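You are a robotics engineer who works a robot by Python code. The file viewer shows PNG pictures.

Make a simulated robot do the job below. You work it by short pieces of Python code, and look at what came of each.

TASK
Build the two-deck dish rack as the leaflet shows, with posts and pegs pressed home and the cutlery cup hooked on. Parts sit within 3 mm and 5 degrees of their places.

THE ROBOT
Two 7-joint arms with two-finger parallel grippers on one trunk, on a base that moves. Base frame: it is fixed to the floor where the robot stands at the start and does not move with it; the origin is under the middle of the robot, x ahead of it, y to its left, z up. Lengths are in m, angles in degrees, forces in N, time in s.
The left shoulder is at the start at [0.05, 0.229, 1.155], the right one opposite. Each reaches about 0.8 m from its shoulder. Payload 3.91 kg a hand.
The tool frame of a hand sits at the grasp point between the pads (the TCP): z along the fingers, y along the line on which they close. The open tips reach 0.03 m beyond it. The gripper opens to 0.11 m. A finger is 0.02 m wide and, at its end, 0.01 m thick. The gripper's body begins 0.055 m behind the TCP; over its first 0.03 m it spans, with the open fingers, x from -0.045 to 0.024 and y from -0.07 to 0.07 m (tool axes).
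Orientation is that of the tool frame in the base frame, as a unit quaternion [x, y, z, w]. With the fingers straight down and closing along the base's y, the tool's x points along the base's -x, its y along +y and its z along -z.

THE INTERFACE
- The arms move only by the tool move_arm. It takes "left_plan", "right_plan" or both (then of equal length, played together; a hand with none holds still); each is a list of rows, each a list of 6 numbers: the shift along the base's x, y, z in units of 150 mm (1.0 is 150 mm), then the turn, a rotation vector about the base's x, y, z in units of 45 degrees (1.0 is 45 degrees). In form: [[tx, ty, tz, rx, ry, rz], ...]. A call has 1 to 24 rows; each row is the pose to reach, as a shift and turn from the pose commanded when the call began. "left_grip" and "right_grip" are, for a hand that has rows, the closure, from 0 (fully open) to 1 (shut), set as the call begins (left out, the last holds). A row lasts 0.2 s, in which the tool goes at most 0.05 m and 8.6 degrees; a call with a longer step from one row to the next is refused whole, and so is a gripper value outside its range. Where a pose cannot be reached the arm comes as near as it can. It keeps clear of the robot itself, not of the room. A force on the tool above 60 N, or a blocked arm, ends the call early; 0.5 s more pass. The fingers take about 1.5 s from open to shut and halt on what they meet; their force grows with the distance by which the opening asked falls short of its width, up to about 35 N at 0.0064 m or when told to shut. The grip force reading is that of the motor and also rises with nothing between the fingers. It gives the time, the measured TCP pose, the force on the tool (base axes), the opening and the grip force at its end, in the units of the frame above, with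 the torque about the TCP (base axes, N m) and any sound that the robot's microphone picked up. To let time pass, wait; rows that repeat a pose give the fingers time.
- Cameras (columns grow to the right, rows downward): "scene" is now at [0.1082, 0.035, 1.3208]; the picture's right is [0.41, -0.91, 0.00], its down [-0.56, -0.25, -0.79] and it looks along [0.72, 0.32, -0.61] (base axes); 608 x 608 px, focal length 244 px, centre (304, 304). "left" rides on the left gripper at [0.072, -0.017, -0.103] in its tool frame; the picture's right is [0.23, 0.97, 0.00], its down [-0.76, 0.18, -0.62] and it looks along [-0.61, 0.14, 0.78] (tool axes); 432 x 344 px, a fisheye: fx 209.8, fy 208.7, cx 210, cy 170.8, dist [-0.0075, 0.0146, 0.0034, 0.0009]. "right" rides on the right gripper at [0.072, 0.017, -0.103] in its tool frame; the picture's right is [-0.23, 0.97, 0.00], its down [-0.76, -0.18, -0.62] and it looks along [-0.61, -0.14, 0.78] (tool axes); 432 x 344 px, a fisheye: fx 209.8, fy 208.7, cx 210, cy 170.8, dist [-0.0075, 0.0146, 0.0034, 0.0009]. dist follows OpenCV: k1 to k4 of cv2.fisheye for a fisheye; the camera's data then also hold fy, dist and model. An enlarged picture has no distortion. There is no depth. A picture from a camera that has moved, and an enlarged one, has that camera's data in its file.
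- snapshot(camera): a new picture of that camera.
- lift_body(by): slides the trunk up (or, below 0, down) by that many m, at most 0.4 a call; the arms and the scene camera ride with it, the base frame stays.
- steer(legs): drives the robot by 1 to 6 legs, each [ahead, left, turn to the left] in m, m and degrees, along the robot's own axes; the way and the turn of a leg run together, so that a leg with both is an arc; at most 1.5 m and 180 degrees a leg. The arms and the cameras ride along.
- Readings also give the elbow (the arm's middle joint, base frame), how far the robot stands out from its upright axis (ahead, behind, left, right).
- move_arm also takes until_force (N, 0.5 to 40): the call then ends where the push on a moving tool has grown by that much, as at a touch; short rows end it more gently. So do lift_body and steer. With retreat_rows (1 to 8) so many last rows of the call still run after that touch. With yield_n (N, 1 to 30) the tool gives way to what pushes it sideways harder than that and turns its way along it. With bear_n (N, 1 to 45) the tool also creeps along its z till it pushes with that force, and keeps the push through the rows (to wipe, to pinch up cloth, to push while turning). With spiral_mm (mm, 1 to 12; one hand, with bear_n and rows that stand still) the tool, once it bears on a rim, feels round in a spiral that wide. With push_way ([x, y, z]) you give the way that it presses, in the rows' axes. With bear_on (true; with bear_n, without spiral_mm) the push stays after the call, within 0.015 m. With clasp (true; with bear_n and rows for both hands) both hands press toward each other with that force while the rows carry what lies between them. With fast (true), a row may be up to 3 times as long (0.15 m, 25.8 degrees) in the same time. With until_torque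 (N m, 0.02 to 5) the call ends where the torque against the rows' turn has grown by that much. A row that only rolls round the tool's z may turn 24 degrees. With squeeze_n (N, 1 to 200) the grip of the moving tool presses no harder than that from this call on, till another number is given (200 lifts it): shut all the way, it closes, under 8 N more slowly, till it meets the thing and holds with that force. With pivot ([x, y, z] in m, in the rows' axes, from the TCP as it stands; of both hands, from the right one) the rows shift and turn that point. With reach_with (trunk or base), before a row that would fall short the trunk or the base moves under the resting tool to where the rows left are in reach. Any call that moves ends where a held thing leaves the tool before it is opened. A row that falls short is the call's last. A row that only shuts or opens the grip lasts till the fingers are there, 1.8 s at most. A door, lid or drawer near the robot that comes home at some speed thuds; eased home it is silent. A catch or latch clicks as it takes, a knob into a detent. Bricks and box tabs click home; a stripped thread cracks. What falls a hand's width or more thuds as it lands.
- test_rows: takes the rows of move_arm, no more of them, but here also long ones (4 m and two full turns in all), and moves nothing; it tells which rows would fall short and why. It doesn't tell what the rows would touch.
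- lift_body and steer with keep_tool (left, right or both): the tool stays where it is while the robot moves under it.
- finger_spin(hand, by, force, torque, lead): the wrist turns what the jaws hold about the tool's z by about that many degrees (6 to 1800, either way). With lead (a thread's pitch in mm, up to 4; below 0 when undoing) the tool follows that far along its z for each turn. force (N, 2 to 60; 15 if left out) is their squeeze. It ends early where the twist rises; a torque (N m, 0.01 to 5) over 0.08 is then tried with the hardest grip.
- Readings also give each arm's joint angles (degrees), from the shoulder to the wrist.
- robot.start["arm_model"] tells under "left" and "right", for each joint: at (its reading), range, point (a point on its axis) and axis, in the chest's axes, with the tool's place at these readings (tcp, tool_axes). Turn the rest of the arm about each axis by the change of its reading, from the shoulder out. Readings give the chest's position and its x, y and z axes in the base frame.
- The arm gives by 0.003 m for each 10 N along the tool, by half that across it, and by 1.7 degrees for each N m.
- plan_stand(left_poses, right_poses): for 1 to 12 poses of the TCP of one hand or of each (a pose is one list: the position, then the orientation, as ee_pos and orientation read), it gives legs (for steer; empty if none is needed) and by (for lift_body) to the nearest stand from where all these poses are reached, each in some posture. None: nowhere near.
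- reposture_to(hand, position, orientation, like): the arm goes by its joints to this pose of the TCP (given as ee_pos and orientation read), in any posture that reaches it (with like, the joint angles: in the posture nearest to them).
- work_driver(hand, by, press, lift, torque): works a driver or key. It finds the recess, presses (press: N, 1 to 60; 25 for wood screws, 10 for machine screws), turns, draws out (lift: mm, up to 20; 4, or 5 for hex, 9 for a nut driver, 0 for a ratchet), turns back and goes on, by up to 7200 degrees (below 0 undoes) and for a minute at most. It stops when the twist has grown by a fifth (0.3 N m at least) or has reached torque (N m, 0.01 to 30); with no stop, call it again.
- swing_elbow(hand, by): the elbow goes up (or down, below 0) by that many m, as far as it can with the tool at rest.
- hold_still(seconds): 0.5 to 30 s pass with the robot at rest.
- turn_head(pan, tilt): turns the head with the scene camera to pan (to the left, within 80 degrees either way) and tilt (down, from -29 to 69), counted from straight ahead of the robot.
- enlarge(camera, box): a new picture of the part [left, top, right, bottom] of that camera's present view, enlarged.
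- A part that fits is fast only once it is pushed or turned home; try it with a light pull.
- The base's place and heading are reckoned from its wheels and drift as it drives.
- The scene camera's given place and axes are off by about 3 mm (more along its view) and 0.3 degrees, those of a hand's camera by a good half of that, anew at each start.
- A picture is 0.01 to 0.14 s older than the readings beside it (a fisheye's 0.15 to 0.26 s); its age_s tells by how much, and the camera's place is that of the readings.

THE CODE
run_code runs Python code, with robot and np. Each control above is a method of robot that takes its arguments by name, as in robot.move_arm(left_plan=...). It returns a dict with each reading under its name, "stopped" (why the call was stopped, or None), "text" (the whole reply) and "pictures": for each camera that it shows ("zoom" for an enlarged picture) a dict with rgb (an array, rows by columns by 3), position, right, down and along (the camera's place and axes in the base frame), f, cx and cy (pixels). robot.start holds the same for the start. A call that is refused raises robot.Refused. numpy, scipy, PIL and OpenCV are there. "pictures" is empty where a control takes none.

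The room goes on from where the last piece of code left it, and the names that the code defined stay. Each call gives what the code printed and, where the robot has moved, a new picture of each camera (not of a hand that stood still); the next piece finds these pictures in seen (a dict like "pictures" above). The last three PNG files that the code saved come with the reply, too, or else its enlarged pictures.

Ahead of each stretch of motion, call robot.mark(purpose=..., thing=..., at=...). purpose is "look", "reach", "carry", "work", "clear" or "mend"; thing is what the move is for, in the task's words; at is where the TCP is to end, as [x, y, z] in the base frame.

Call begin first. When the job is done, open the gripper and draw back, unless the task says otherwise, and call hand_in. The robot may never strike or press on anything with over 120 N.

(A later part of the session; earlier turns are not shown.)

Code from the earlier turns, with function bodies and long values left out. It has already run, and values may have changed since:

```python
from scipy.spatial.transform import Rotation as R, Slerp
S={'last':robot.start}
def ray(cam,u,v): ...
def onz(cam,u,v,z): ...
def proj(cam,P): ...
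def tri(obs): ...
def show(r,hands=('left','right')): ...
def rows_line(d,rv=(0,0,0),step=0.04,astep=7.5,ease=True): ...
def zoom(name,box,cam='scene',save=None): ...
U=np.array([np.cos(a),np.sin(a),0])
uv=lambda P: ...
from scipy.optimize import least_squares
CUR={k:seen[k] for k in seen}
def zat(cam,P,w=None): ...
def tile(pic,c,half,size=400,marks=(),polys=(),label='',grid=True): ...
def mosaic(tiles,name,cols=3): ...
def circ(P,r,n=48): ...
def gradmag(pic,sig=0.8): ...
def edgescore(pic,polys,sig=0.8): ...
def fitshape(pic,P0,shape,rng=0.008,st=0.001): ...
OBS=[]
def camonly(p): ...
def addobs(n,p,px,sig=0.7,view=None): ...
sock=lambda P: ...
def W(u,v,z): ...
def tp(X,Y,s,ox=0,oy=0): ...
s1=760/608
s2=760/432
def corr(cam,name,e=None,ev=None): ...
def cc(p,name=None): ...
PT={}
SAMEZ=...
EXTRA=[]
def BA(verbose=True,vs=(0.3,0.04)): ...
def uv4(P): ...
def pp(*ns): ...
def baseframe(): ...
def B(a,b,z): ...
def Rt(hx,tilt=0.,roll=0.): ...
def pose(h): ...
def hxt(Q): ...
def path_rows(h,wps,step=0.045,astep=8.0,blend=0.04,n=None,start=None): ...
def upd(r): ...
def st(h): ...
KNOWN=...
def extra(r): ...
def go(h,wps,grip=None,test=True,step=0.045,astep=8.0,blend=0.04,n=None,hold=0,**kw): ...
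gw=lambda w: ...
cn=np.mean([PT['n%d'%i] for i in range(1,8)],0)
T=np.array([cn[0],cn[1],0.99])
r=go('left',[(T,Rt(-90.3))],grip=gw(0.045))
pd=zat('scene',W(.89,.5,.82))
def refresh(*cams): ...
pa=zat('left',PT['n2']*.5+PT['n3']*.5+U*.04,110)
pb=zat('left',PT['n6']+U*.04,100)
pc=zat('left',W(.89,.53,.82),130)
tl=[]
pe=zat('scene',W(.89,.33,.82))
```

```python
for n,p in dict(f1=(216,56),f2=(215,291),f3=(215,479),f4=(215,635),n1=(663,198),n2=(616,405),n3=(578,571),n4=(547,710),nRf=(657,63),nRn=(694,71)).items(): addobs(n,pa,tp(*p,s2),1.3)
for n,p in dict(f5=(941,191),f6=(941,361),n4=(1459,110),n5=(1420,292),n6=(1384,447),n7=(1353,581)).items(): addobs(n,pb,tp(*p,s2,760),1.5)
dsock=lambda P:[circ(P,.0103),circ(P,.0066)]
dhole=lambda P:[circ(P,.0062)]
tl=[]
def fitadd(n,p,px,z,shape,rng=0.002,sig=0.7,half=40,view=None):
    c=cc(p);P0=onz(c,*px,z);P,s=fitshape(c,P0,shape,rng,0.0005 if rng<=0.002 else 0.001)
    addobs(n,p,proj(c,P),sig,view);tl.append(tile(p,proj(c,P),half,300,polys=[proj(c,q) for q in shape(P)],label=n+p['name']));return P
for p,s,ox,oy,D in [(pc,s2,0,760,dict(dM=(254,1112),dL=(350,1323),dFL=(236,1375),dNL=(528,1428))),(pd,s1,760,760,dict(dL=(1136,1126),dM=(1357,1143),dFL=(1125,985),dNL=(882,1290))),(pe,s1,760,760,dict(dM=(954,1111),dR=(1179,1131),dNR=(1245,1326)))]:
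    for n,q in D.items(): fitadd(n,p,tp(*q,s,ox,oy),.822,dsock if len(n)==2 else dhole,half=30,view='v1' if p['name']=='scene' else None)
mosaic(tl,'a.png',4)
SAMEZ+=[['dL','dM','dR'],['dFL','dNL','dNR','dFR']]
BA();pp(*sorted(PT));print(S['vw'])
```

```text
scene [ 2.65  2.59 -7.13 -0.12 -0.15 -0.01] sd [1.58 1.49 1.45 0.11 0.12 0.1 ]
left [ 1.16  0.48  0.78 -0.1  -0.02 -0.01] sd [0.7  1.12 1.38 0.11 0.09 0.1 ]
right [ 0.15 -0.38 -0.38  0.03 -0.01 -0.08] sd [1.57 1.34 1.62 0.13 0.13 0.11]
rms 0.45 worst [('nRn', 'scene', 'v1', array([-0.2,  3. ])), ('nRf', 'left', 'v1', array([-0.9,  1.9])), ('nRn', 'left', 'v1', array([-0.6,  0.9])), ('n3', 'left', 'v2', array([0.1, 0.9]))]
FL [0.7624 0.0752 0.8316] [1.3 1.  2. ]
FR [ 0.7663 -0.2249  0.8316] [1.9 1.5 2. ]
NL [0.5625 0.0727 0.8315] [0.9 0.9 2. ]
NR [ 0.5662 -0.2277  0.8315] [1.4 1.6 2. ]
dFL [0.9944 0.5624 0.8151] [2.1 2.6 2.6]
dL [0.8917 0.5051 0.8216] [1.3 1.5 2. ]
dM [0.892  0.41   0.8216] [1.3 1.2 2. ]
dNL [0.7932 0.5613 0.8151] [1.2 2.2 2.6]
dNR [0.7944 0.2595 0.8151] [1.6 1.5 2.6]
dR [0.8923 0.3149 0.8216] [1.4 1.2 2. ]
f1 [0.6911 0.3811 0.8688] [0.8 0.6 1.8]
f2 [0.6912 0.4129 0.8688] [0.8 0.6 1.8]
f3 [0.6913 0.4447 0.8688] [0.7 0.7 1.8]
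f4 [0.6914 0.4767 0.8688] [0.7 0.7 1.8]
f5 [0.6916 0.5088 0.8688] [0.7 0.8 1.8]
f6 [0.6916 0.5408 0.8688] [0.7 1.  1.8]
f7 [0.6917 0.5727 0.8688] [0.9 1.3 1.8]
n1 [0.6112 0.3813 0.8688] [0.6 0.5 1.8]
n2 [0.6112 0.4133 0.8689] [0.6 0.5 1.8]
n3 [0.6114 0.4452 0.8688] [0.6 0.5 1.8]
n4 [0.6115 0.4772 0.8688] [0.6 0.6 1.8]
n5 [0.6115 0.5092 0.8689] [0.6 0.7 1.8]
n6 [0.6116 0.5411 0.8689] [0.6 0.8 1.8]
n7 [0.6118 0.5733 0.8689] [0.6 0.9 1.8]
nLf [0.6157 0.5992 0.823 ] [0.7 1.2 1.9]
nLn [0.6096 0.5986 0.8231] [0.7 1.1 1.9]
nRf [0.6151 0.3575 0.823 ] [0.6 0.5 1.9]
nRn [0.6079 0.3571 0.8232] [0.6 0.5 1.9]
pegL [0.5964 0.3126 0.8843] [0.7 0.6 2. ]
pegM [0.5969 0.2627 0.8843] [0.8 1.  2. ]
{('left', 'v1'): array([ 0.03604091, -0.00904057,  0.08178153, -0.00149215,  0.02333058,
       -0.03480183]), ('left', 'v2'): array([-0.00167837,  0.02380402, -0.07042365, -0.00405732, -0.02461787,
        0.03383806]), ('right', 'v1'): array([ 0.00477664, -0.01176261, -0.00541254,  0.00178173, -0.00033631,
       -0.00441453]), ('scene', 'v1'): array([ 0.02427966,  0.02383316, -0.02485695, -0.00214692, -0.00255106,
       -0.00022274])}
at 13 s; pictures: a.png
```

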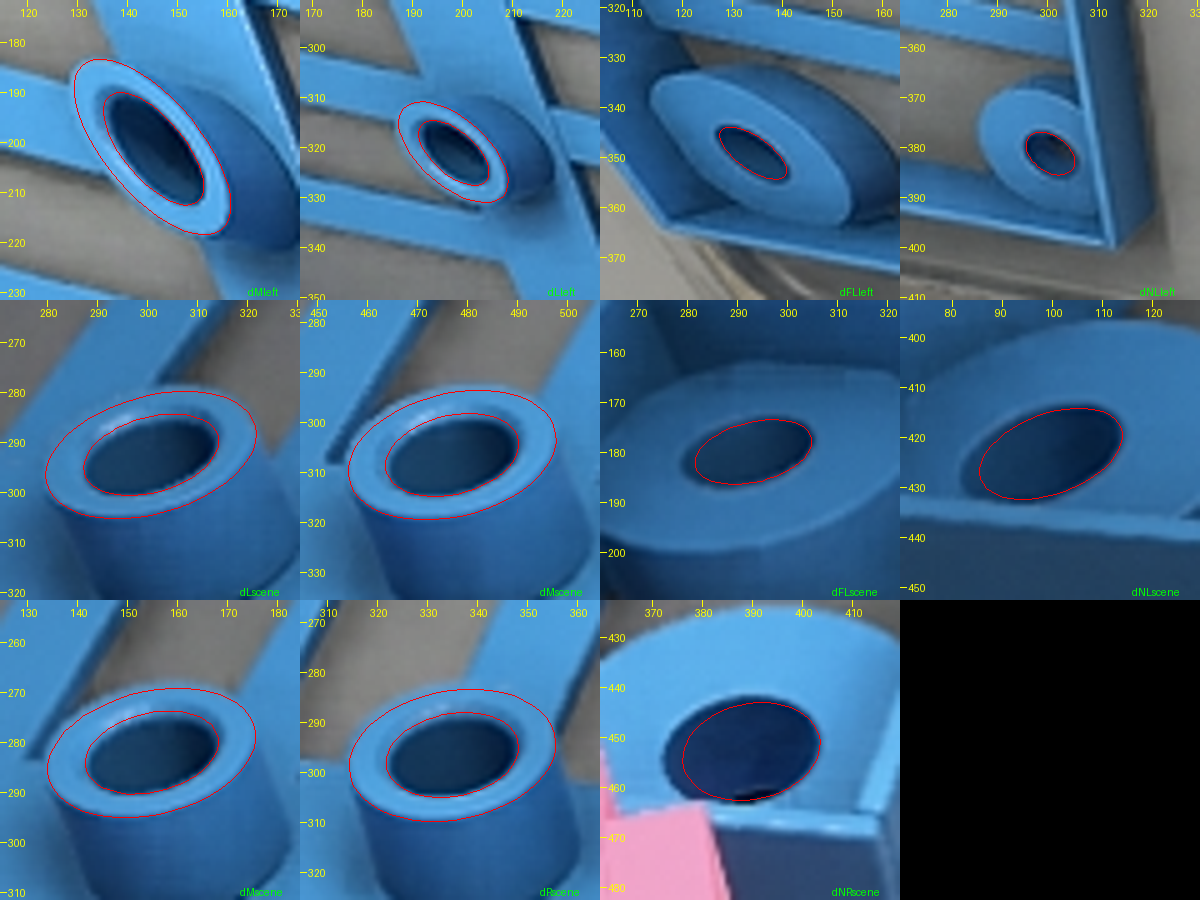

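```python
# drop the rough corner-hole fits, refit with the right radius
OBS[:]=[o for o in OBS if o[0] not in('dFL','dNL','dNR','nRn','nRf','nLn','nLf')]
dhole=lambda P:[circ(P,.0069)]
tl=[]
for p,s,ox,oy,D in [(pc,s2,0,760,dict(dFL=(236,1375),dNL=(528,1428))),(pd,s1,760,760,dict(dFL=(1125,985),dNL=(882,1290))),(pe,s1,760,760,dict(dNR=(1245,1326)))]:
    for n,q in D.items(): fitadd(n,p,tp(*q,s,ox,oy),.815,dhole,half=30,view='v1' if p['name']=='scene' else None)
dist=lambda D,a,b:np.linalg.norm(D[a]-D[b])
EXTRA[:]=[lambda D:[(dist(D,'NL','NR')-.3)/.0003,(dist(D,'FL','FR')-.3)/.0003,(dist(D,'NL','FL')-.2)/.0003,(dist(D,'NR','FR')-.2)/.0003,(dist(D,'NL','FR')-dist(D,'NR','FL'))/.0003,(dist(D,'n1','n7')-.192)/.0004]]
BA();pp('n1','n4','n7','f1','f4','f7','NL','FR','dFL','dNL','dNR')
cn=np.mean([PT['n%d'%i] for i in range(1,8)],0)
r=go('left',[([cn[0],cn[1],0.93],Rt(-90.2)),([cn[0],cn[1],0.843],Rt(-90.2))],step=0.035)
```

```text
scene [ 2.49  3.11 -6.91 -0.07 -0.14 -0.03] sd [1.28 1.45 1.37 0.1  0.11 0.1 ]
left [ 1.16  0.66  0.81 -0.06 -0.02 -0.02] sd [0.61 1.09 1.31 0.12 0.09 0.1 ]
right [ 0.51 -0.42 -0.43  0.03 -0.01 -0.08] sd [1.04 1.29 1.58 0.12 0.12 0.11]
rms 0.31 worst [('n3', 'left', 'v2', array([0.1, 0.9])), ('f4', 'left', 'v2', array([-0.2, -0.9])), ('f5', 'left', 'v2', array([-0.3, -0.8])), ('n4', 'left', 'v2', array([-0.4,  0.7]))]
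n1 [0.6112 0.3812 0.8686] [0.5 0.5 1.7]
n4 [0.6115 0.4772 0.8686] [0.5 0.5 1.7]
n7 [0.6117 0.5733 0.8688] [0.6 0.6 1.6]
f1 [0.6912 0.3811 0.8687] [0.6 0.5 1.7]
f4 [0.6914 0.4767 0.8687] [0.6 0.6 1.7]
f7 [0.6918 0.5727 0.8687] [0.8 1.1 1.7]
NL [0.5623 0.0727 0.8318] [0.8 0.7 1.6]
FR [ 0.7662 -0.2246  0.8319] [1.1 1.  1.6]
dFL [0.9935 0.5623 0.8158] [1.9 2.4 2.3]
dNL [0.7922 0.5612 0.8158] [1.1 2.1 2.3]
dNR [0.7939 0.2601 0.8158] [1.5 1.5 2.4]
left t 14.3 uvz [0.6097 0.4777 0.8448] ori [-90.35  -0.35   0.11] Fuvz [-0.4  0.3 -0.5] Muvz [ 0.01 -0.01  0.  ] w 0.0451 0.1 J [-42.9, 106.7, 10.2, 106.0, -86.6, 54.5, -66.4] elb [0.377 0.557 1.208]
at 14 s; pictures: scene, left
```

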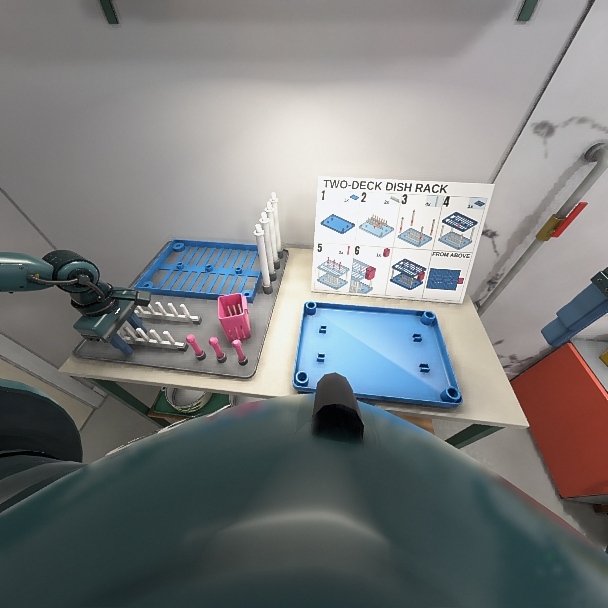

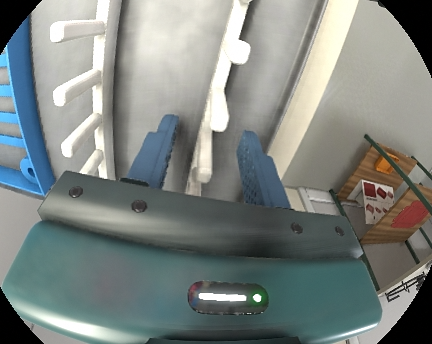

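```python
VIEW='v3';refresh('left','scene')
def TL(h,x,y,z):
    p,Q=pose(h);return p+Q.apply([x,y,z])
def fing(h):
    w=S['last'][h+'_gripper_width']/2
    return [np.array([TL(h,x,s*w,z) for x,z in[(-.01,-.02),(-.01,.03),(.01,.03),(.01,-.02)]]) for s in(-1,1)]
tl=[];pa=zat('left',TL('left',0,0,.01),130);pb=zat('left',PT['n2']*.5+PT['n3']*.5,100);pc=zat('left',PT['f3'],130)
for p in(pa,pb,pc):
    c=cc(p);tl.append(tile(p,(216,216),216,760,marks=[proj(c,PT[n]) for n in PT if n[0] in'nf' and len(n)==2],polys=[proj(c,f) for f in fing('left')]))
pd=zat('scene',TL('left',0,0,.01));c=cc(pd);tl.append(tile(pd,(304,304),150,760,polys=[proj(c,f) for f in fing('left')]))
mosaic(tl,'a.png',2)
```

```text
at 14 s; pictures: a.png
```

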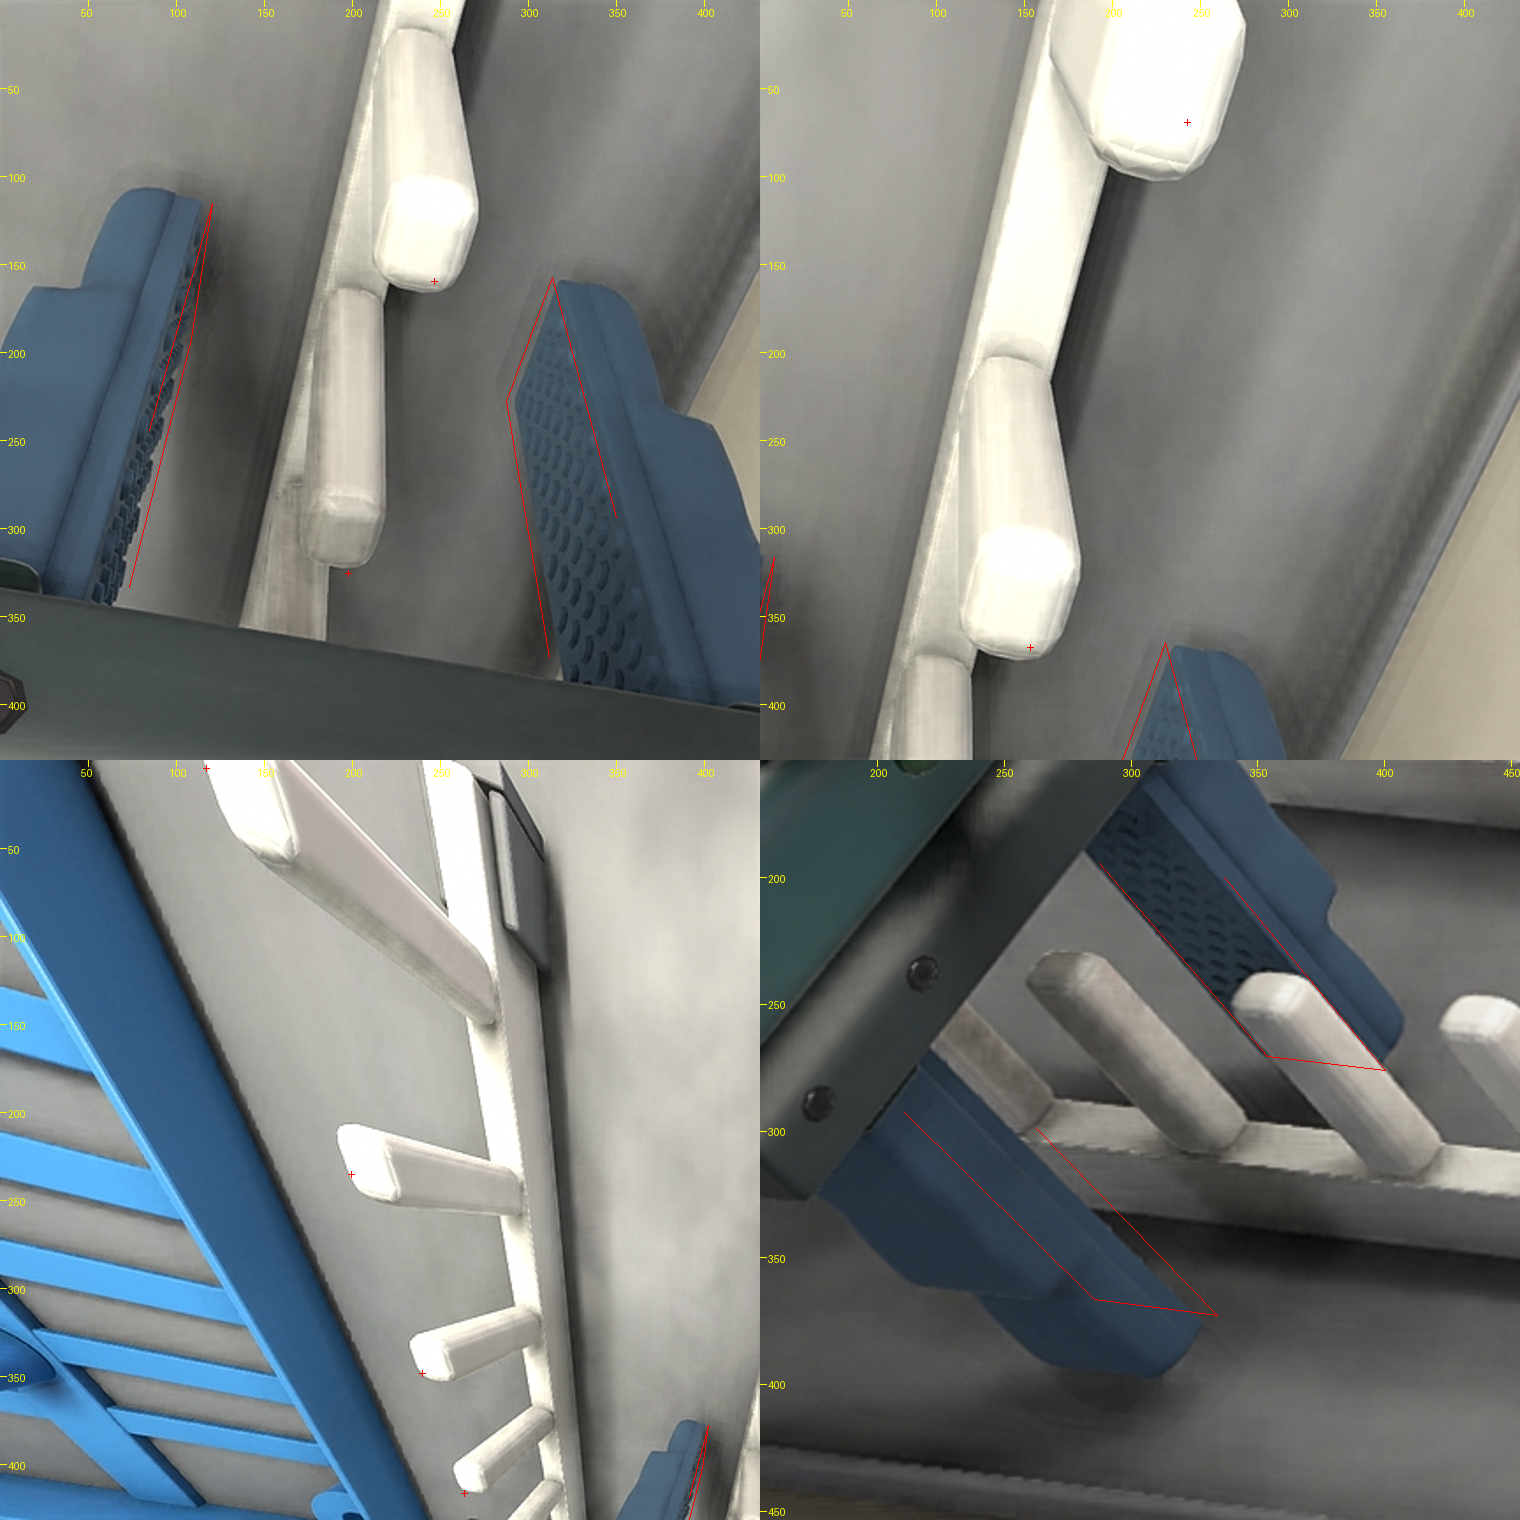

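```python
q=robot.snapshot(camera='left');print(q['text'][:300],q['pictures']['left']['age_s'],q['pictures']['left']['position'],CUR['left']['position'],seen['left']['position'])
print(np.abs(q['pictures']['left']['rgb'].astype(int)-seen['left']['rgb']).mean())
for n,p in dict(n3=(427,232),n4=(341,530)).items(): addobs(n,pa,tp(*p,s2),2.5)
addobs('n3',pb,tp(1022,588,s2,760),3)
for n,p in dict(f2=(365,1161),f3=(428,1355),f4=(469,1476)).items(): addobs(n,pc,tp(*p,s2,0,760),2)
BA();pp('n1','n4','n7','f1','f4','f7','NL','FR','dFL','dNL','dNR');print({k:v.round(2) for k,v in S['vw'].items()})
```

```text
taken 0.223 [0.4607 0.5868 0.9483] [0.4607 0.5868 0.9483] [0.4607 0.5868 0.9483]
1.7568659381280505
scene [ 4.2   4.91 -6.55  0.04 -0.16 -0.04] sd [1.31 1.51 1.43 0.1  0.11 0.1 ]
left [ 0.54  1.89  1.31  0.18 -0.02 -0.01] sd [0.61 1.18 1.36 0.12 0.09 0.1 ]
right [-0.5  -0.54  0.17  0.02 -0.06 -0.1 ] sd [1.05 1.33 1.62 0.12 0.12 0.11]
rms 0.42 worst [('f2', 'left', 'v3', array([-1.3, -0.5])), ('f4', 'left', 'v2', array([-0. , -1.2])), ('f5', 'left', 'v2', array([-0.3, -1.1])), ('n7', 'left', 'v1', array([-1. , -0.7]))]
n1 [0.612  0.381  0.8662] [0.6 0.5 1.8]
n4 [0.6124 0.4774 0.8661] [0.6 0.5 1.8]
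n7 [0.6124 0.5735 0.8664] [0.7 0.6 1.8]
f1 [0.6925 0.3807 0.8662] [0.7 0.5 1.8]
f4 [0.6926 0.4768 0.8662] [0.7 0.6 1.8]
f7 [0.693  0.5735 0.8662] [0.9 1.1 1.8]
NL [0.5624 0.0712 0.8309] [0.8 0.7 1.7]
FR [ 0.7663 -0.2261  0.8311] [1.1 1.1 1.7]
dFL [0.9952 0.5623 0.8144] [2.  2.4 2.4]
dNL [0.7931 0.5608 0.8144] [1.2 2.1 2.4]
dNR [0.7947 0.2591 0.8144] [1.5 1.5 2.4]
{('left', 'v1'): array([ 0.04,  0.  ,  0.07, -0.  ,  0.02, -0.03]), ('left', 'v2'): array([-0.11, -0.95,  0.19,  0.02, -0.02,  0.04]), ('left', 'v3'): array([ 0.09,  1.45, -0.24, -0.01, -0.  , -0.01]), ('right', 'v1'): array([-0.02, -0.02,  0.  ,  0.  , -0.  , -0.01]), ('scene', 'v1'): array([ 0.03,  0.04, -0.02,  0.  , -0.  , -0.  ])}
at 14 s; pictures: none, as the robot has not moved
```

```python
r=go('left',[(W(.6122,.4774,.842),Rt(-90.15))],grip=1.0,hold=5)
VIEW='v4';refresh('left','scene')
tl=[];pa=zat('left',TL('left',0,0,.01),130);pc=zat('left',PT['f3'],130)
for p in(pa,pc):
    c=cc(p);tl.append(tile(p,(216,216),216,760,marks=[proj(c,PT[n]) for n in PT if n[0] in'nf' and len(n)==2],polys=[proj(c,f) for f in fing('left')]))
mosaic(tl,'a.png',2)
```

```text
left t 15.5 uvz [0.6123 0.4765 0.8425] ori [-90.29   0.28  -0.2 ] Fuvz [-0.3  0.1 -0.4] Muvz [ 0.04 -0.    0.01] w 0.0074 34.7 J [-44.5, 107.3, 11.2, 105.2, -85.6, 53.6, -67.1] elb [0.379 0.555 1.208]
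  >> left_mean force: [0.28, -0.2, -0.03]
  >> right_mean force: [0.06, -0.09, 0.28]
at 16 s; pictures: scene, left, a.png
```

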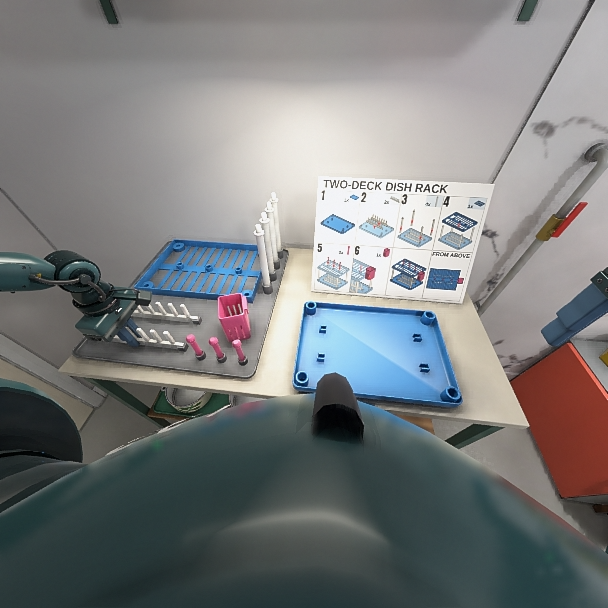

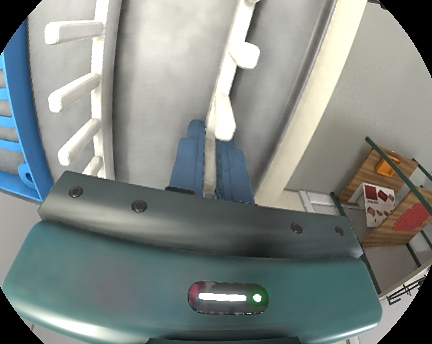

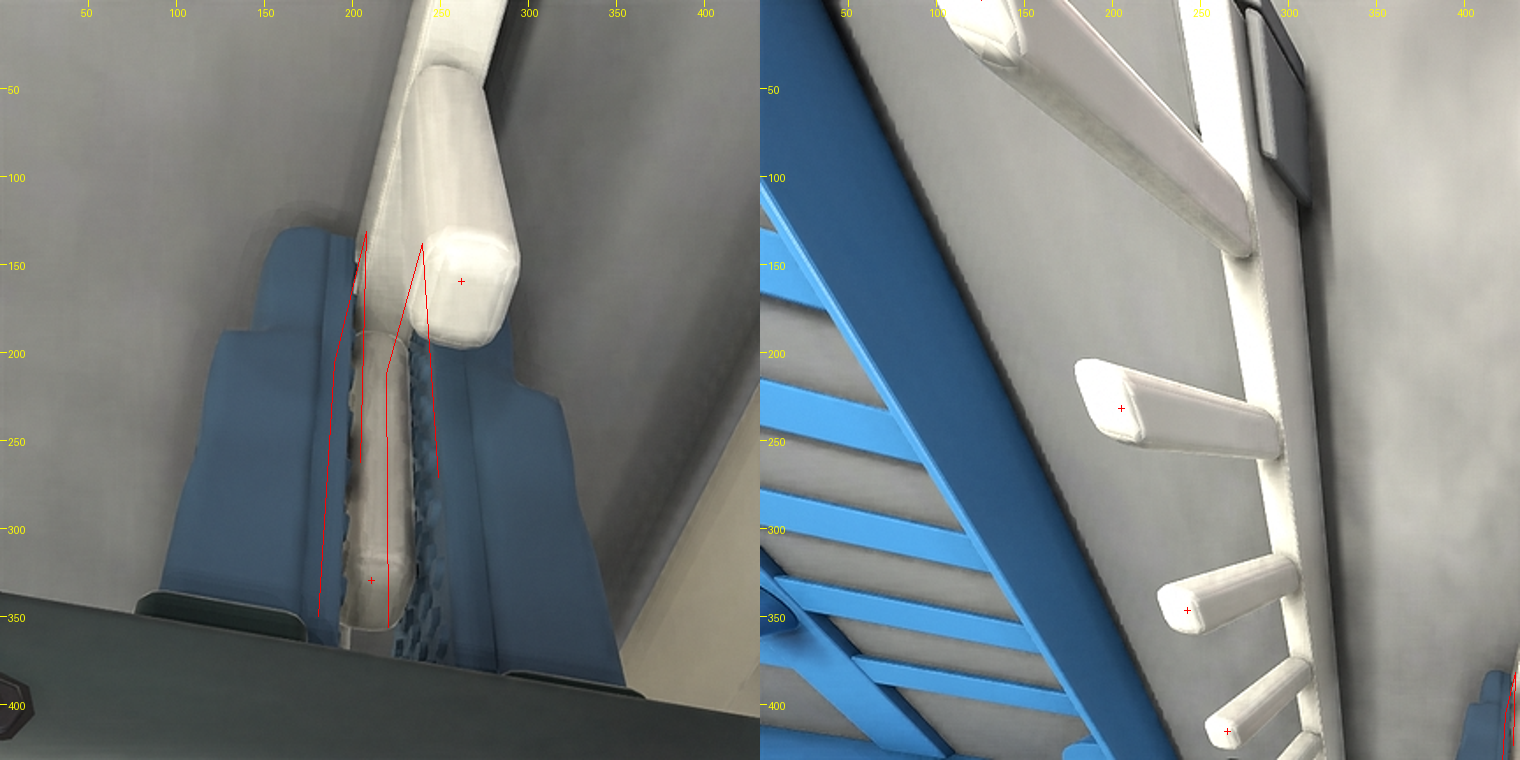

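```python
OBS[:]=[o for o in OBS if o[5]!='v3']
for n,p in dict(f2=(1105,399),f3=(1181,607),f4=(1223,731)).items(): addobs(n,pc,tp(*p,s2,760),2)
addobs('n3',pa,tp(466,287,s2),4)
BA();pp('n1','n4','n7','f1','f4','f7','NL','FR');print({k:v.round(2) for k,v in S['vw'].items()})
p,Q=pose('left');HOLD={n:Q.inv().apply(PT[n]-p) for n in['n%d'%i for i in range(1,8)]};print({k:(v*1000).round(1) for k,v in HOLD.items()})
bc,ba=baseframe();by=np.degrees(ba)-19;print(by)
T=B(.04,0,0.873)
robot.mark(purpose='carry',thing='first plate comb',at=list(B(.04,0,0.843)))
r=go('left',[(p+[0,0,.03],None),(W(.62,.46,.975),None),(W(.66,.12,.975),Rt(-90+by)),(B(.04,0,.93),None),(T,None)],blend=0.05,hold=2)
```

```text
scene [ 2.71  3.47 -6.63 -0.05 -0.13 -0.03] sd [1.23 1.45 1.4  0.1  0.11 0.1 ]
left [ 1.08  1.47  1.58  0.11 -0.03 -0.02] sd [0.57 1.11 1.32 0.11 0.09 0.1 ]
right [ 0.31 -0.44 -0.17  0.03 -0.02 -0.08] sd [1.02 1.3  1.6  0.12 0.12 0.11]
rms 0.35 worst [('f4', 'left', 'v2', array([-0.1, -1.2])), ('f3', 'left', 'v4', array([-0.3,  1.1])), ('f5', 'left', 'v2', array([-0.3, -1. ])), ('f4', 'left', 'v4', array([-0.,  1.]))]
n1 [0.6114 0.3811 0.8681] [0.6 0.5 1.7]
n4 [0.6117 0.477  0.8681] [0.6 0.5 1.7]
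n7 [0.612  0.5731 0.8682] [0.6 0.5 1.7]
f1 [0.6914 0.3809 0.8681] [0.6 0.5 1.7]
f4 [0.6916 0.4764 0.8681] [0.6 0.6 1.7]
f7 [0.692  0.5726 0.8681] [0.8 1.1 1.7]
NL [0.5624 0.0724 0.8315] [0.8 0.7 1.6]
FR [ 0.7663 -0.225   0.8316] [1.1 1.  1.7]
{('left', 'v1'): array([ 0.02,  0.06,  0.02, -0.01,  0.02, -0.03]), ('left', 'v2'): array([-0.02, -0.48, -0.24,  0.03, -0.02,  0.04]), ('left', 'v4'): array([ 0.04,  0.45,  0.24, -0.01,  0.  , -0.01]), ('right', 'v1'): array([ 0.01, -0.01, -0.  ,  0.  , -0.  , -0.  ]), ('scene', 'v1'): array([ 0.02,  0.03, -0.02, -0.  , -0.  , -0.  ])}
{'n1': array([ 95.6,   0.3, -25.1]), 'n2': array([ 63.5,   0.5, -25.3]), 'n3': array([ 31.6,   0.4, -25.5]), 'n4': array([ -0.4,   0.5, -25.6]), 'n5': array([-32.3,   0.6, -25.9]), 'n6': array([-64.3,   0.7, -26. ]), 'n7': array([-96.4,   0.7, -26.2])}
0.7407939186428827
TEST: left hand would fall short: row 11, 12, 13, 14, 15, 16, 17, 18, 19 (row 11: joint 1, 2 at its end (1 is at the shoulder); short by 0.04 m and 0.0 degrees; another posture of the arm reaches the last pose; with reach_with the robot looks for a place from which the rows are in reach)
Traceback (most recent call last):
  File "code24", line 10, in <module>
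    r=go('left',[(p+[0,0,.03],None),(W(.62,.46,.975),None),(W(.66,.12,.975),Rt(-90+by)),(B(.04,0,.93),None),(T,None)],blend=0.05,hold=2)
  File "code16", line 52, in go
    if 'every row is in reach' not in t: print('TEST:',t);raise RuntimeError('reach')
                                                          ^^^^^^^^^^^^^^^^^^^^^^^^^^^
RuntimeError: reach
at 16 s; pictures: scene
```

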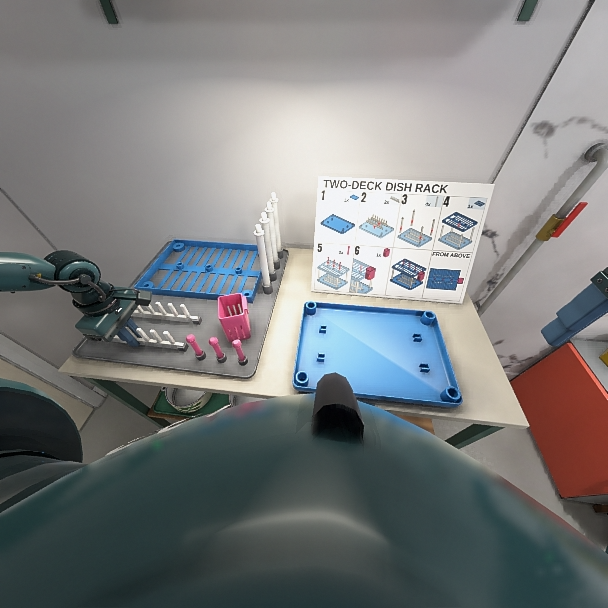

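```python
AM=robot.start['arm_model']
def chest():
    r=S['last'];return np.array(r['chest position']),np.array(r['chest axes']).T
def FK(h,q):
    m=AM[h];Rm=np.eye(3);t=np.zeros(3);pts=[];axs=[]
    for i in range(7):
        ax=np.array(m['axis'][i]);ax/=np.linalg.norm(ax);pt=np.array(m['point'][i])
        pts.append(Rm@pt+t);axs.append(Rm@ax)
        Ri=R.from_rotvec(ax*np.radians(q[i]-m['at'][i])).as_matrix()
        t=t+Rm@(pt-Ri@pt);Rm=Rm@Ri
    c,C=chest()
    return C@(Rm@np.array(m['tcp'])+t)+c,R.from_matrix(C@Rm@np.array(m['tool_axes']).T),np.array(pts)@C.T+c,np.array(axs)@C.T
def IK(h,P,Q,q0,w=0.002):
    lo,hi=np.array(AM[h]['range']).T;q0=np.clip(np.array(q0,float),lo+1,hi-1)
    def f(q):
        p,Qq,_,_=FK(h,q);return np.r_[(p-P)*1000,np.degrees((Qq*Q.inv()).as_rotvec())*3,(q-q0)*w]
    o=least_squares(f,q0,bounds=(lo,hi));return o.x,np.linalg.norm(o.fun[:6])
q=S['last']['left_joint angles'];p,Q,pts,_=FK('left',q);print(uv4(p),hxt(Q),uv4(pose('left')[0]))
def fam(h,P,Q,n=25,seed=0):
    rs=np.random.RandomState(seed);lo,hi=np.array(AM[h]['range']).T;out=[]
    for i in range(n):
        qq,e=IK(h,P,Q,rs.uniform(lo,hi))
        if e<0.5: out.append(qq)
    out.sort(key=lambda q:FK(h,q)[2][3][2])
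    for qq in out: print(qq.round(0),uv(FK(h,qq)[2][3]))
print('pick');fam('left',W(.62,.46,.975),Rt(-90),24)
print('place');fam('left',B(.04,0,.85),Rt(-90),24)
```

```text
[0.6113 0.4771 0.8416] [-9.035e+01  2.000e-01 -6.000e-02] [0.6123 0.4765 0.8425]
pick
[  67.  -16.   64.  110.  -74. -115.    5.] [0.575 0.189 1.043]
[  67.  -16.   64.  110.  -74. -115.    5.] [0.575 0.189 1.043]
[  19.   67.   -1.  110.   74. -115.  112.] [0.359 0.545 1.043]
[  19.   67.   -1.  110.   74. -115.  112.] [0.359 0.545 1.043]
[  19.   67.   -1.  110.   74. -115.  112.] [0.359 0.545 1.043]
[  19.   67.   -1.  110. -106.  115.  -68.] [0.359 0.545 1.043]
[  19.   67.   -1.  110. -106.  115.  -68.] [0.359 0.545 1.043]
[ 84. -21.  82. 110. -87. -98.   3.] [0.587 0.164 1.126]
[ 59.  85. -56. 110. -91.  94. -65.] [0.341 0.569 1.142]
[ 70.  86. -66. 110. -90.  94. -65.] [0.34  0.569 1.146]
[-66.  94.  67. 110.  92. -90. 115.] [0.34  0.569 1.163]
[-15. 118.  -2. 110. -69.  64. -70.] [0.356 0.535 1.289]
[ 119.  -15.  118.  110.   68.   64. -172.] [0.564 0.193 1.29 ]
[ 119.  -15.  118.  110.   68.   64. -172.] [0.564 0.193 1.29 ]
[-15. 119.  -2. 110. 112. -64. 110.] [0.357 0.534 1.291]
[-23. 147. -18. 110. -33.  40. -94.] [0.414 0.434 1.382]
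place
[  44.  -23.  -36.   62.   10. -109.  135.] [0.497 0.127 0.961]
[  44.  -23.  -36.   62.   10. -109.  135.] [0.497 0.127 0.961]
[  44.  -23.  -36.   62.   10. -109.  135.] [0.497 0.127 0.961]
[  44.  -23.  -36.   62.   10. -109.  135.] [0.497 0.127 0.961]
[  45.  -21.  -40.   62. -164.  108.  -42.] [0.505 0.136 0.964]
[  45.  -21.  -40.   62. -164.  108.  -42.] [0.505 0.136 0.964]
[  47.  -19.  -42.   62.   20. -108.  140.] [0.512 0.143 0.967]
[  92.  -11. -118.   62.  -74.   67.  -20.] [0.593 0.179 1.154]
[  97.  -14. -126.   62.  -64.   61.  -22.] [0.588 0.165 1.177]
[  98.  -15. -129.   62.  -60.   59.  -23.] [0.585 0.16  1.184]
[ 106.  -23. -144.   62.  -37.   51.  -32.] [0.566 0.126 1.215]
[ 106.  -23. -144.   62.  -37.   51.  -32.] [0.566 0.126 1.215]
at 16 s; pictures: none, as the robot has not moved
```

```python
def simj(h,q0,q1,n=8):
    for s in np.linspace(0,1,n+1):
        q=np.array(q0)*(1-s)+np.array(q1)*s;p,Q,pts,_=FK(h,q)
        ends=[uv(p+Q.apply([x,0,.04])) for x in(-.12,.12)]
        print(round(s,2),uv(p),hxt(Q).round(0),'ends',ends,'elb',uv(pts[3]))
qa,e=IK('left',W(.612,.477,.99),Rt(-90),[-10,104,3,110,-78,80,-69],w=.01);print(qa.round(0),e)
for tgt,like in [(W(.63,.33,1.0),[90,62,-88,115,-88,95,-45]),(W(.66,.15,1.0),[92,25,-90,100,-88,92,-30]),(B(.04,0,1.0),[92,-11,-100,62,-80,80,-20])]:
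    qb,e=IK('left',tgt,Rt(-89.3),like,w=.01);print(qb.round(0),round(e,2));simj('left',qa,qb)
```

```text
[ -6. 104.   1. 109. -79.  81. -69.] 0.0005762159698844257
[ 92.  70. -86. 119. -86.  95. -39.] 0.0
0.0 [0.612 0.477 0.99 ] [-90.  -0.   0.] ends [array([0.612, 0.597, 0.95 ]), array([0.612, 0.357, 0.95 ])] elb [0.327 0.563 1.224]
0.12 [0.601 0.476 0.982] [-85.   3.   0.] ends [array([0.591, 0.593, 0.936]), array([0.611, 0.354, 0.948])] elb [0.314 0.568 1.203]
0.25 [0.597 0.464 0.973] [-83.   6.   1.] ends [array([0.581, 0.578, 0.921]), array([0.612, 0.341, 0.945])] elb [0.31  0.571 1.18 ]
0.38 [0.598 0.444 0.966] [-81.   8.   2.] ends [array([0.579, 0.555, 0.91 ]), array([0.616, 0.321, 0.943])] elb [0.316 0.572 1.158]
0.5 [0.603 0.419 0.963] [-82.  10.   2.] ends [array([0.585, 0.529, 0.904]), array([0.62 , 0.295, 0.944])] elb [0.33  0.571 1.142]
0.62 [0.611 0.392 0.966] [-83.  10.   3.] ends [array([0.595, 0.502, 0.906]), array([0.624, 0.267, 0.947])] elb [0.351 0.567 1.132]
0.75 [0.618 0.366 0.973] [-85.   8.   2.] ends [array([0.607, 0.478, 0.916]), array([0.627, 0.242, 0.951])] elb [0.375 0.561 1.132]
0.88 [0.625 0.345 0.985] [-88.   5.   1.] ends [array([0.619, 0.46 , 0.934]), array([0.629, 0.222, 0.956])] elb [0.4   0.554 1.141]
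1.0 [0.63 0.33 1.  ] [-89.  -0.   0.] ends [array([0.629, 0.45 , 0.96 ]), array([0.631, 0.21 , 0.96 ])] elb [0.422 0.545 1.16 ]
[ 94.  38. -88. 109. -85.  93. -16.] 0.0
0.0 [0.612 0.477 0.99 ] [-90.  -0.   0.] ends [array([0.612, 0.597, 0.95 ]), array([0.612, 0.357, 0.95 ])] elb [0.327 0.563 1.224]
0.12 [0.605 0.466 0.967] [-82.   7.   1.] ends [array([0.588, 0.579, 0.913]), array([0.623, 0.344, 0.942])] elb [0.316 0.571 1.181]
0.25 [0.611 0.434 0.946] [-77.  13.   3.] ends [array([0.583, 0.538, 0.879]), array([0.638, 0.311, 0.935])] elb [0.324 0.571 1.138]
0.38 [0.624 0.386 0.934] [-76.  18.   6.] ends [array([0.593, 0.483, 0.859]), array([0.654, 0.263, 0.934])] elb [0.35  0.563 1.102]
0.5 [0.64  0.329 0.934] [-78.  21.   8.] ends [array([0.609, 0.423, 0.855]), array([0.666, 0.206, 0.94 ])] elb [0.39  0.549 1.08 ]
0.62 [0.652 0.271 0.945] [-82.  21.   9.] ends [array([0.625, 0.366, 0.866]), array([0.671, 0.146, 0.95 ])] elb [0.437 0.527 1.075]
0.75 [0.658 0.218 0.962] [-85.  17.   8.] ends [array([0.639, 0.32 , 0.89 ]), array([0.668, 0.092, 0.959])] elb [0.485 0.499 1.091]
0.88 [0.659 0.176 0.981] [-88.  10.   5.] ends [array([0.65 , 0.287, 0.921]), array([0.662, 0.051, 0.962])] elb [0.526 0.467 1.124]
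1.0 [0.66 0.15 1.  ] [-89.  -0.   0.] ends [array([0.659, 0.27 , 0.96 ]), array([0.661, 0.03 , 0.96 ])] elb [0.554 0.431 1.173]
[100.  -6. -97.  66. -78.  87. -17.] 0.0
0.0 [0.612 0.477 0.99 ] [-90.  -0.   0.] ends [array([0.612, 0.597, 0.95 ]), array([0.612, 0.357, 0.95 ])] elb [0.327 0.563 1.224]
0.12 [0.618 0.47  0.946] [-77.  13.   2.] ends [array([0.592, 0.574, 0.88 ]), array([0.646, 0.347, 0.934])] elb [0.319 0.572 1.151]
0.25 [0.643 0.42  0.905] [-71.  25.   8.] ends [array([0.602, 0.504, 0.819]), array([0.685, 0.302, 0.918])] elb [0.345 0.561 1.083]
0.38 [0.678 0.337 0.884] [-72.  34.  15.] ends [array([0.63 , 0.405, 0.789]), array([0.723, 0.222, 0.914])] elb [0.397 0.53  1.034]
0.5 [0.709 0.234 0.889] [-78.  38.  20.] ends [array([0.659, 0.298, 0.792]), array([0.747, 0.119, 0.925])] elb [0.464 0.483 1.015]
0.62 [0.723 0.13  0.913] [-84.  36.  21.] ends [array([0.679, 0.202, 0.82 ]), array([0.748, 0.01 , 0.945])] elb [0.53  0.422 1.03 ]
0.75 [0.721 0.039 0.944] [-88.  28.  19.] ends [array([0.689, 0.128, 0.86 ]), array([ 0.73 , -0.087,  0.961])] elb [0.581 0.352 1.074]
0.88 [ 0.71  -0.03   0.973] [-90.  14.  12.] ends [array([0.695, 0.076, 0.907]), array([ 0.709, -0.156,  0.963])] elb [0.604 0.278 1.137]
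1.0 [ 0.704 -0.076  1.   ] [-89.  -0.   0.] ends [array([0.703, 0.044, 0.96 ]), array([ 0.706, -0.196,  0.96 ])] elb [0.595 0.204 1.204]
at 16 s; pictures: none, as the robot has not moved
```

```python
p,Q=pose('left')
robot.mark(purpose='carry',thing='first plate comb',at=list(B(.04,0,0.843)))
r=go('left',[(p+[0,0,.16],None)],step=0.04)
r=robot.reposture_to(hand='left',position=list(W(.635,.33,1.02)),orientation=list(Rt(-90+by).as_quat()),like=[92,70,-86,119,-86,95,-39]);upd(r);st('left');extra(r)
r=go('left',[(W(.68,.06,.99),Rt(-90+by)),(B(.04,0,.94),None),(B(.04,0,0.872),None)],blend=0.05,hold=2)
```

```text
left t 16.9 uvz [0.6119 0.478  0.999 ] ori [-90.29   0.28  -0.2 ] Fuvz [0.8 0.2 0.1] Muvz [-0.03  0.01 -0.04] w 0.0074 34.8 J [-4.1, 102.9, 1.6, 109.5, -78.5, 83.2, -69.8] elb [0.325 0.566 1.221]
left t 20.7 uvz [0.6357 0.3298 1.021 ] ori [-88.96   0.     0.  ] Fuvz [ 0.6 -0.2  0.8] Muvz [-0.04 -0.01 -0.03] w 0.0074 35.0 J [88.4, 69.0, -78.3, 117.4, -85.8, 99.2, -39.4] elb [0.428 0.542 1.16 ]
left t 23.6 uvz [ 0.701  -0.0735  0.872 ] ori [-8.946e+01  9.000e-02 -7.000e-02] Fuvz [-0.7 -0.4  0.1] Muvz [ 0.01 -0.   -0.01] w 0.0074 35.2 J [78.3, -6.2, -92.0, 64.2, -100.3, 84.3, -17.4] elb [0.596 0.203 1.095]
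  >> left_mean force: [-0.09, 0.37, -0.91]
  >> right_mean force: [0.14, -0.19, 0.51]
at 24 s; pictures: scene, left
```

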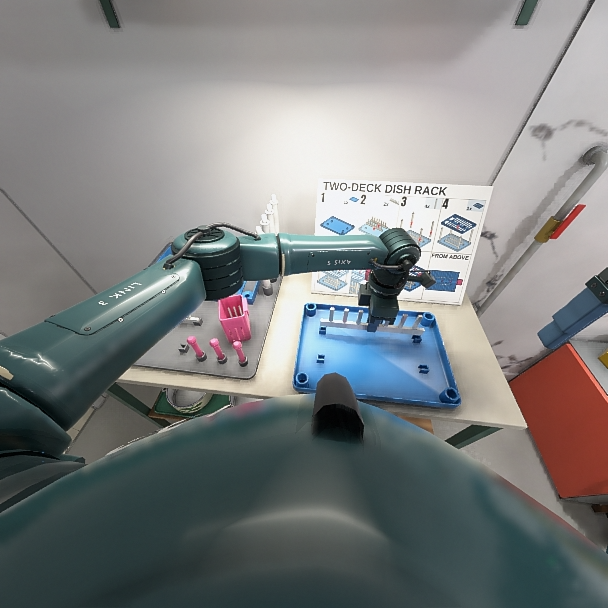

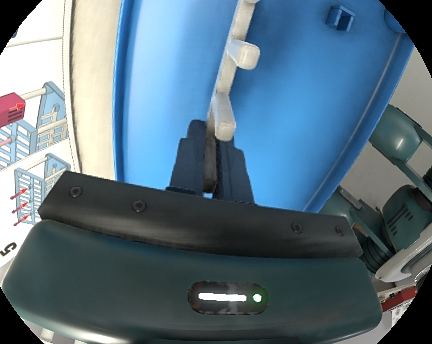

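```python
print({k:S['last'][k] for k in('chest position','robot x, y, heading','right_ee_pos')})
VIEW='v5';refresh()
def combbox(h,sg,off=np.zeros(3),zt=.020,zb=.038):
    # end of the bar, tool frame; sg=+1 right end
    e=.12*sg;i=.095*sg;dz=sg*.0006
    L=lambda x,y,z:TL(h,x-.0004,y+.0005,z+dz)+off
    return [np.array([L(i,-.004,zt),L(e,-.004,zt),L(e,.004,zt),L(i,.004,zt)]),np.array([L(i,-.004,zb),L(e,-.004,zb),L(e,.004,zb),L(i,.004,zb)])]
def clip(a_,sg,z=.8198): return [np.array([B(a_+x,-sg*y,z) for x,y in[(-.0045,.106),(-.0045,.1205),(.0045,.1205),(.0045,.106)]])]
def viewends(a_,name='a.png',half=70):
    tl=[];PP={}
    for cam in('scene','right'):
        for sg in(-1,1):
            P=(B(a_,-sg*.112,.82)+TL('left',sg*.112,0,.03))/2;p=zat(cam,P);c=cc(p);PP[cam,sg]=p
            tl.append(tile(p,proj(c,P),half,700,polys=[proj(c,q) for q in combbox('left',sg)+clip(a_,sg)],label=cam+str(sg)))
    mosaic(tl,name,2);return PP
PP=viewends(.04)
tl=[]
for n in('NL','FL','FR','NR'):
    for cam in('scene','right')+(('left',) if n=='NR' else()):
        p=zat(cam,PT[n]);P=fitadd(n,p,proj(cc(p),PT[n]),PT[n][2],sock,rng=.003,half=50);print(n,cam,((uv4(P)-uv4(PT[n]))*1000).round(1))
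mosaic(tl,'b.png',5)
```

```text
{'chest position': [0.2153, 0.111, 1.1589], 'robot x, y, heading': [0.2177, 0.1056, 18.3], 'right_ee_pos': [0.5802, -0.0832, 1.1129]}
NL scene [0.2 0.  0. ]
NL right [0.4 0.4 0. ]
FL scene [0.2 0.  0. ]
FL right [0.6 0.6 0. ]
FR scene [0.5 0.  0. ]
FR right [-0.1  0.2  0. ]
NR scene [ 0.2 -0.1  0. ]
NR right [0.1 0.1 0. ]
NR left [-0.4 -0.2  0. ]
at 24 s; pictures: a.png, b.png
```

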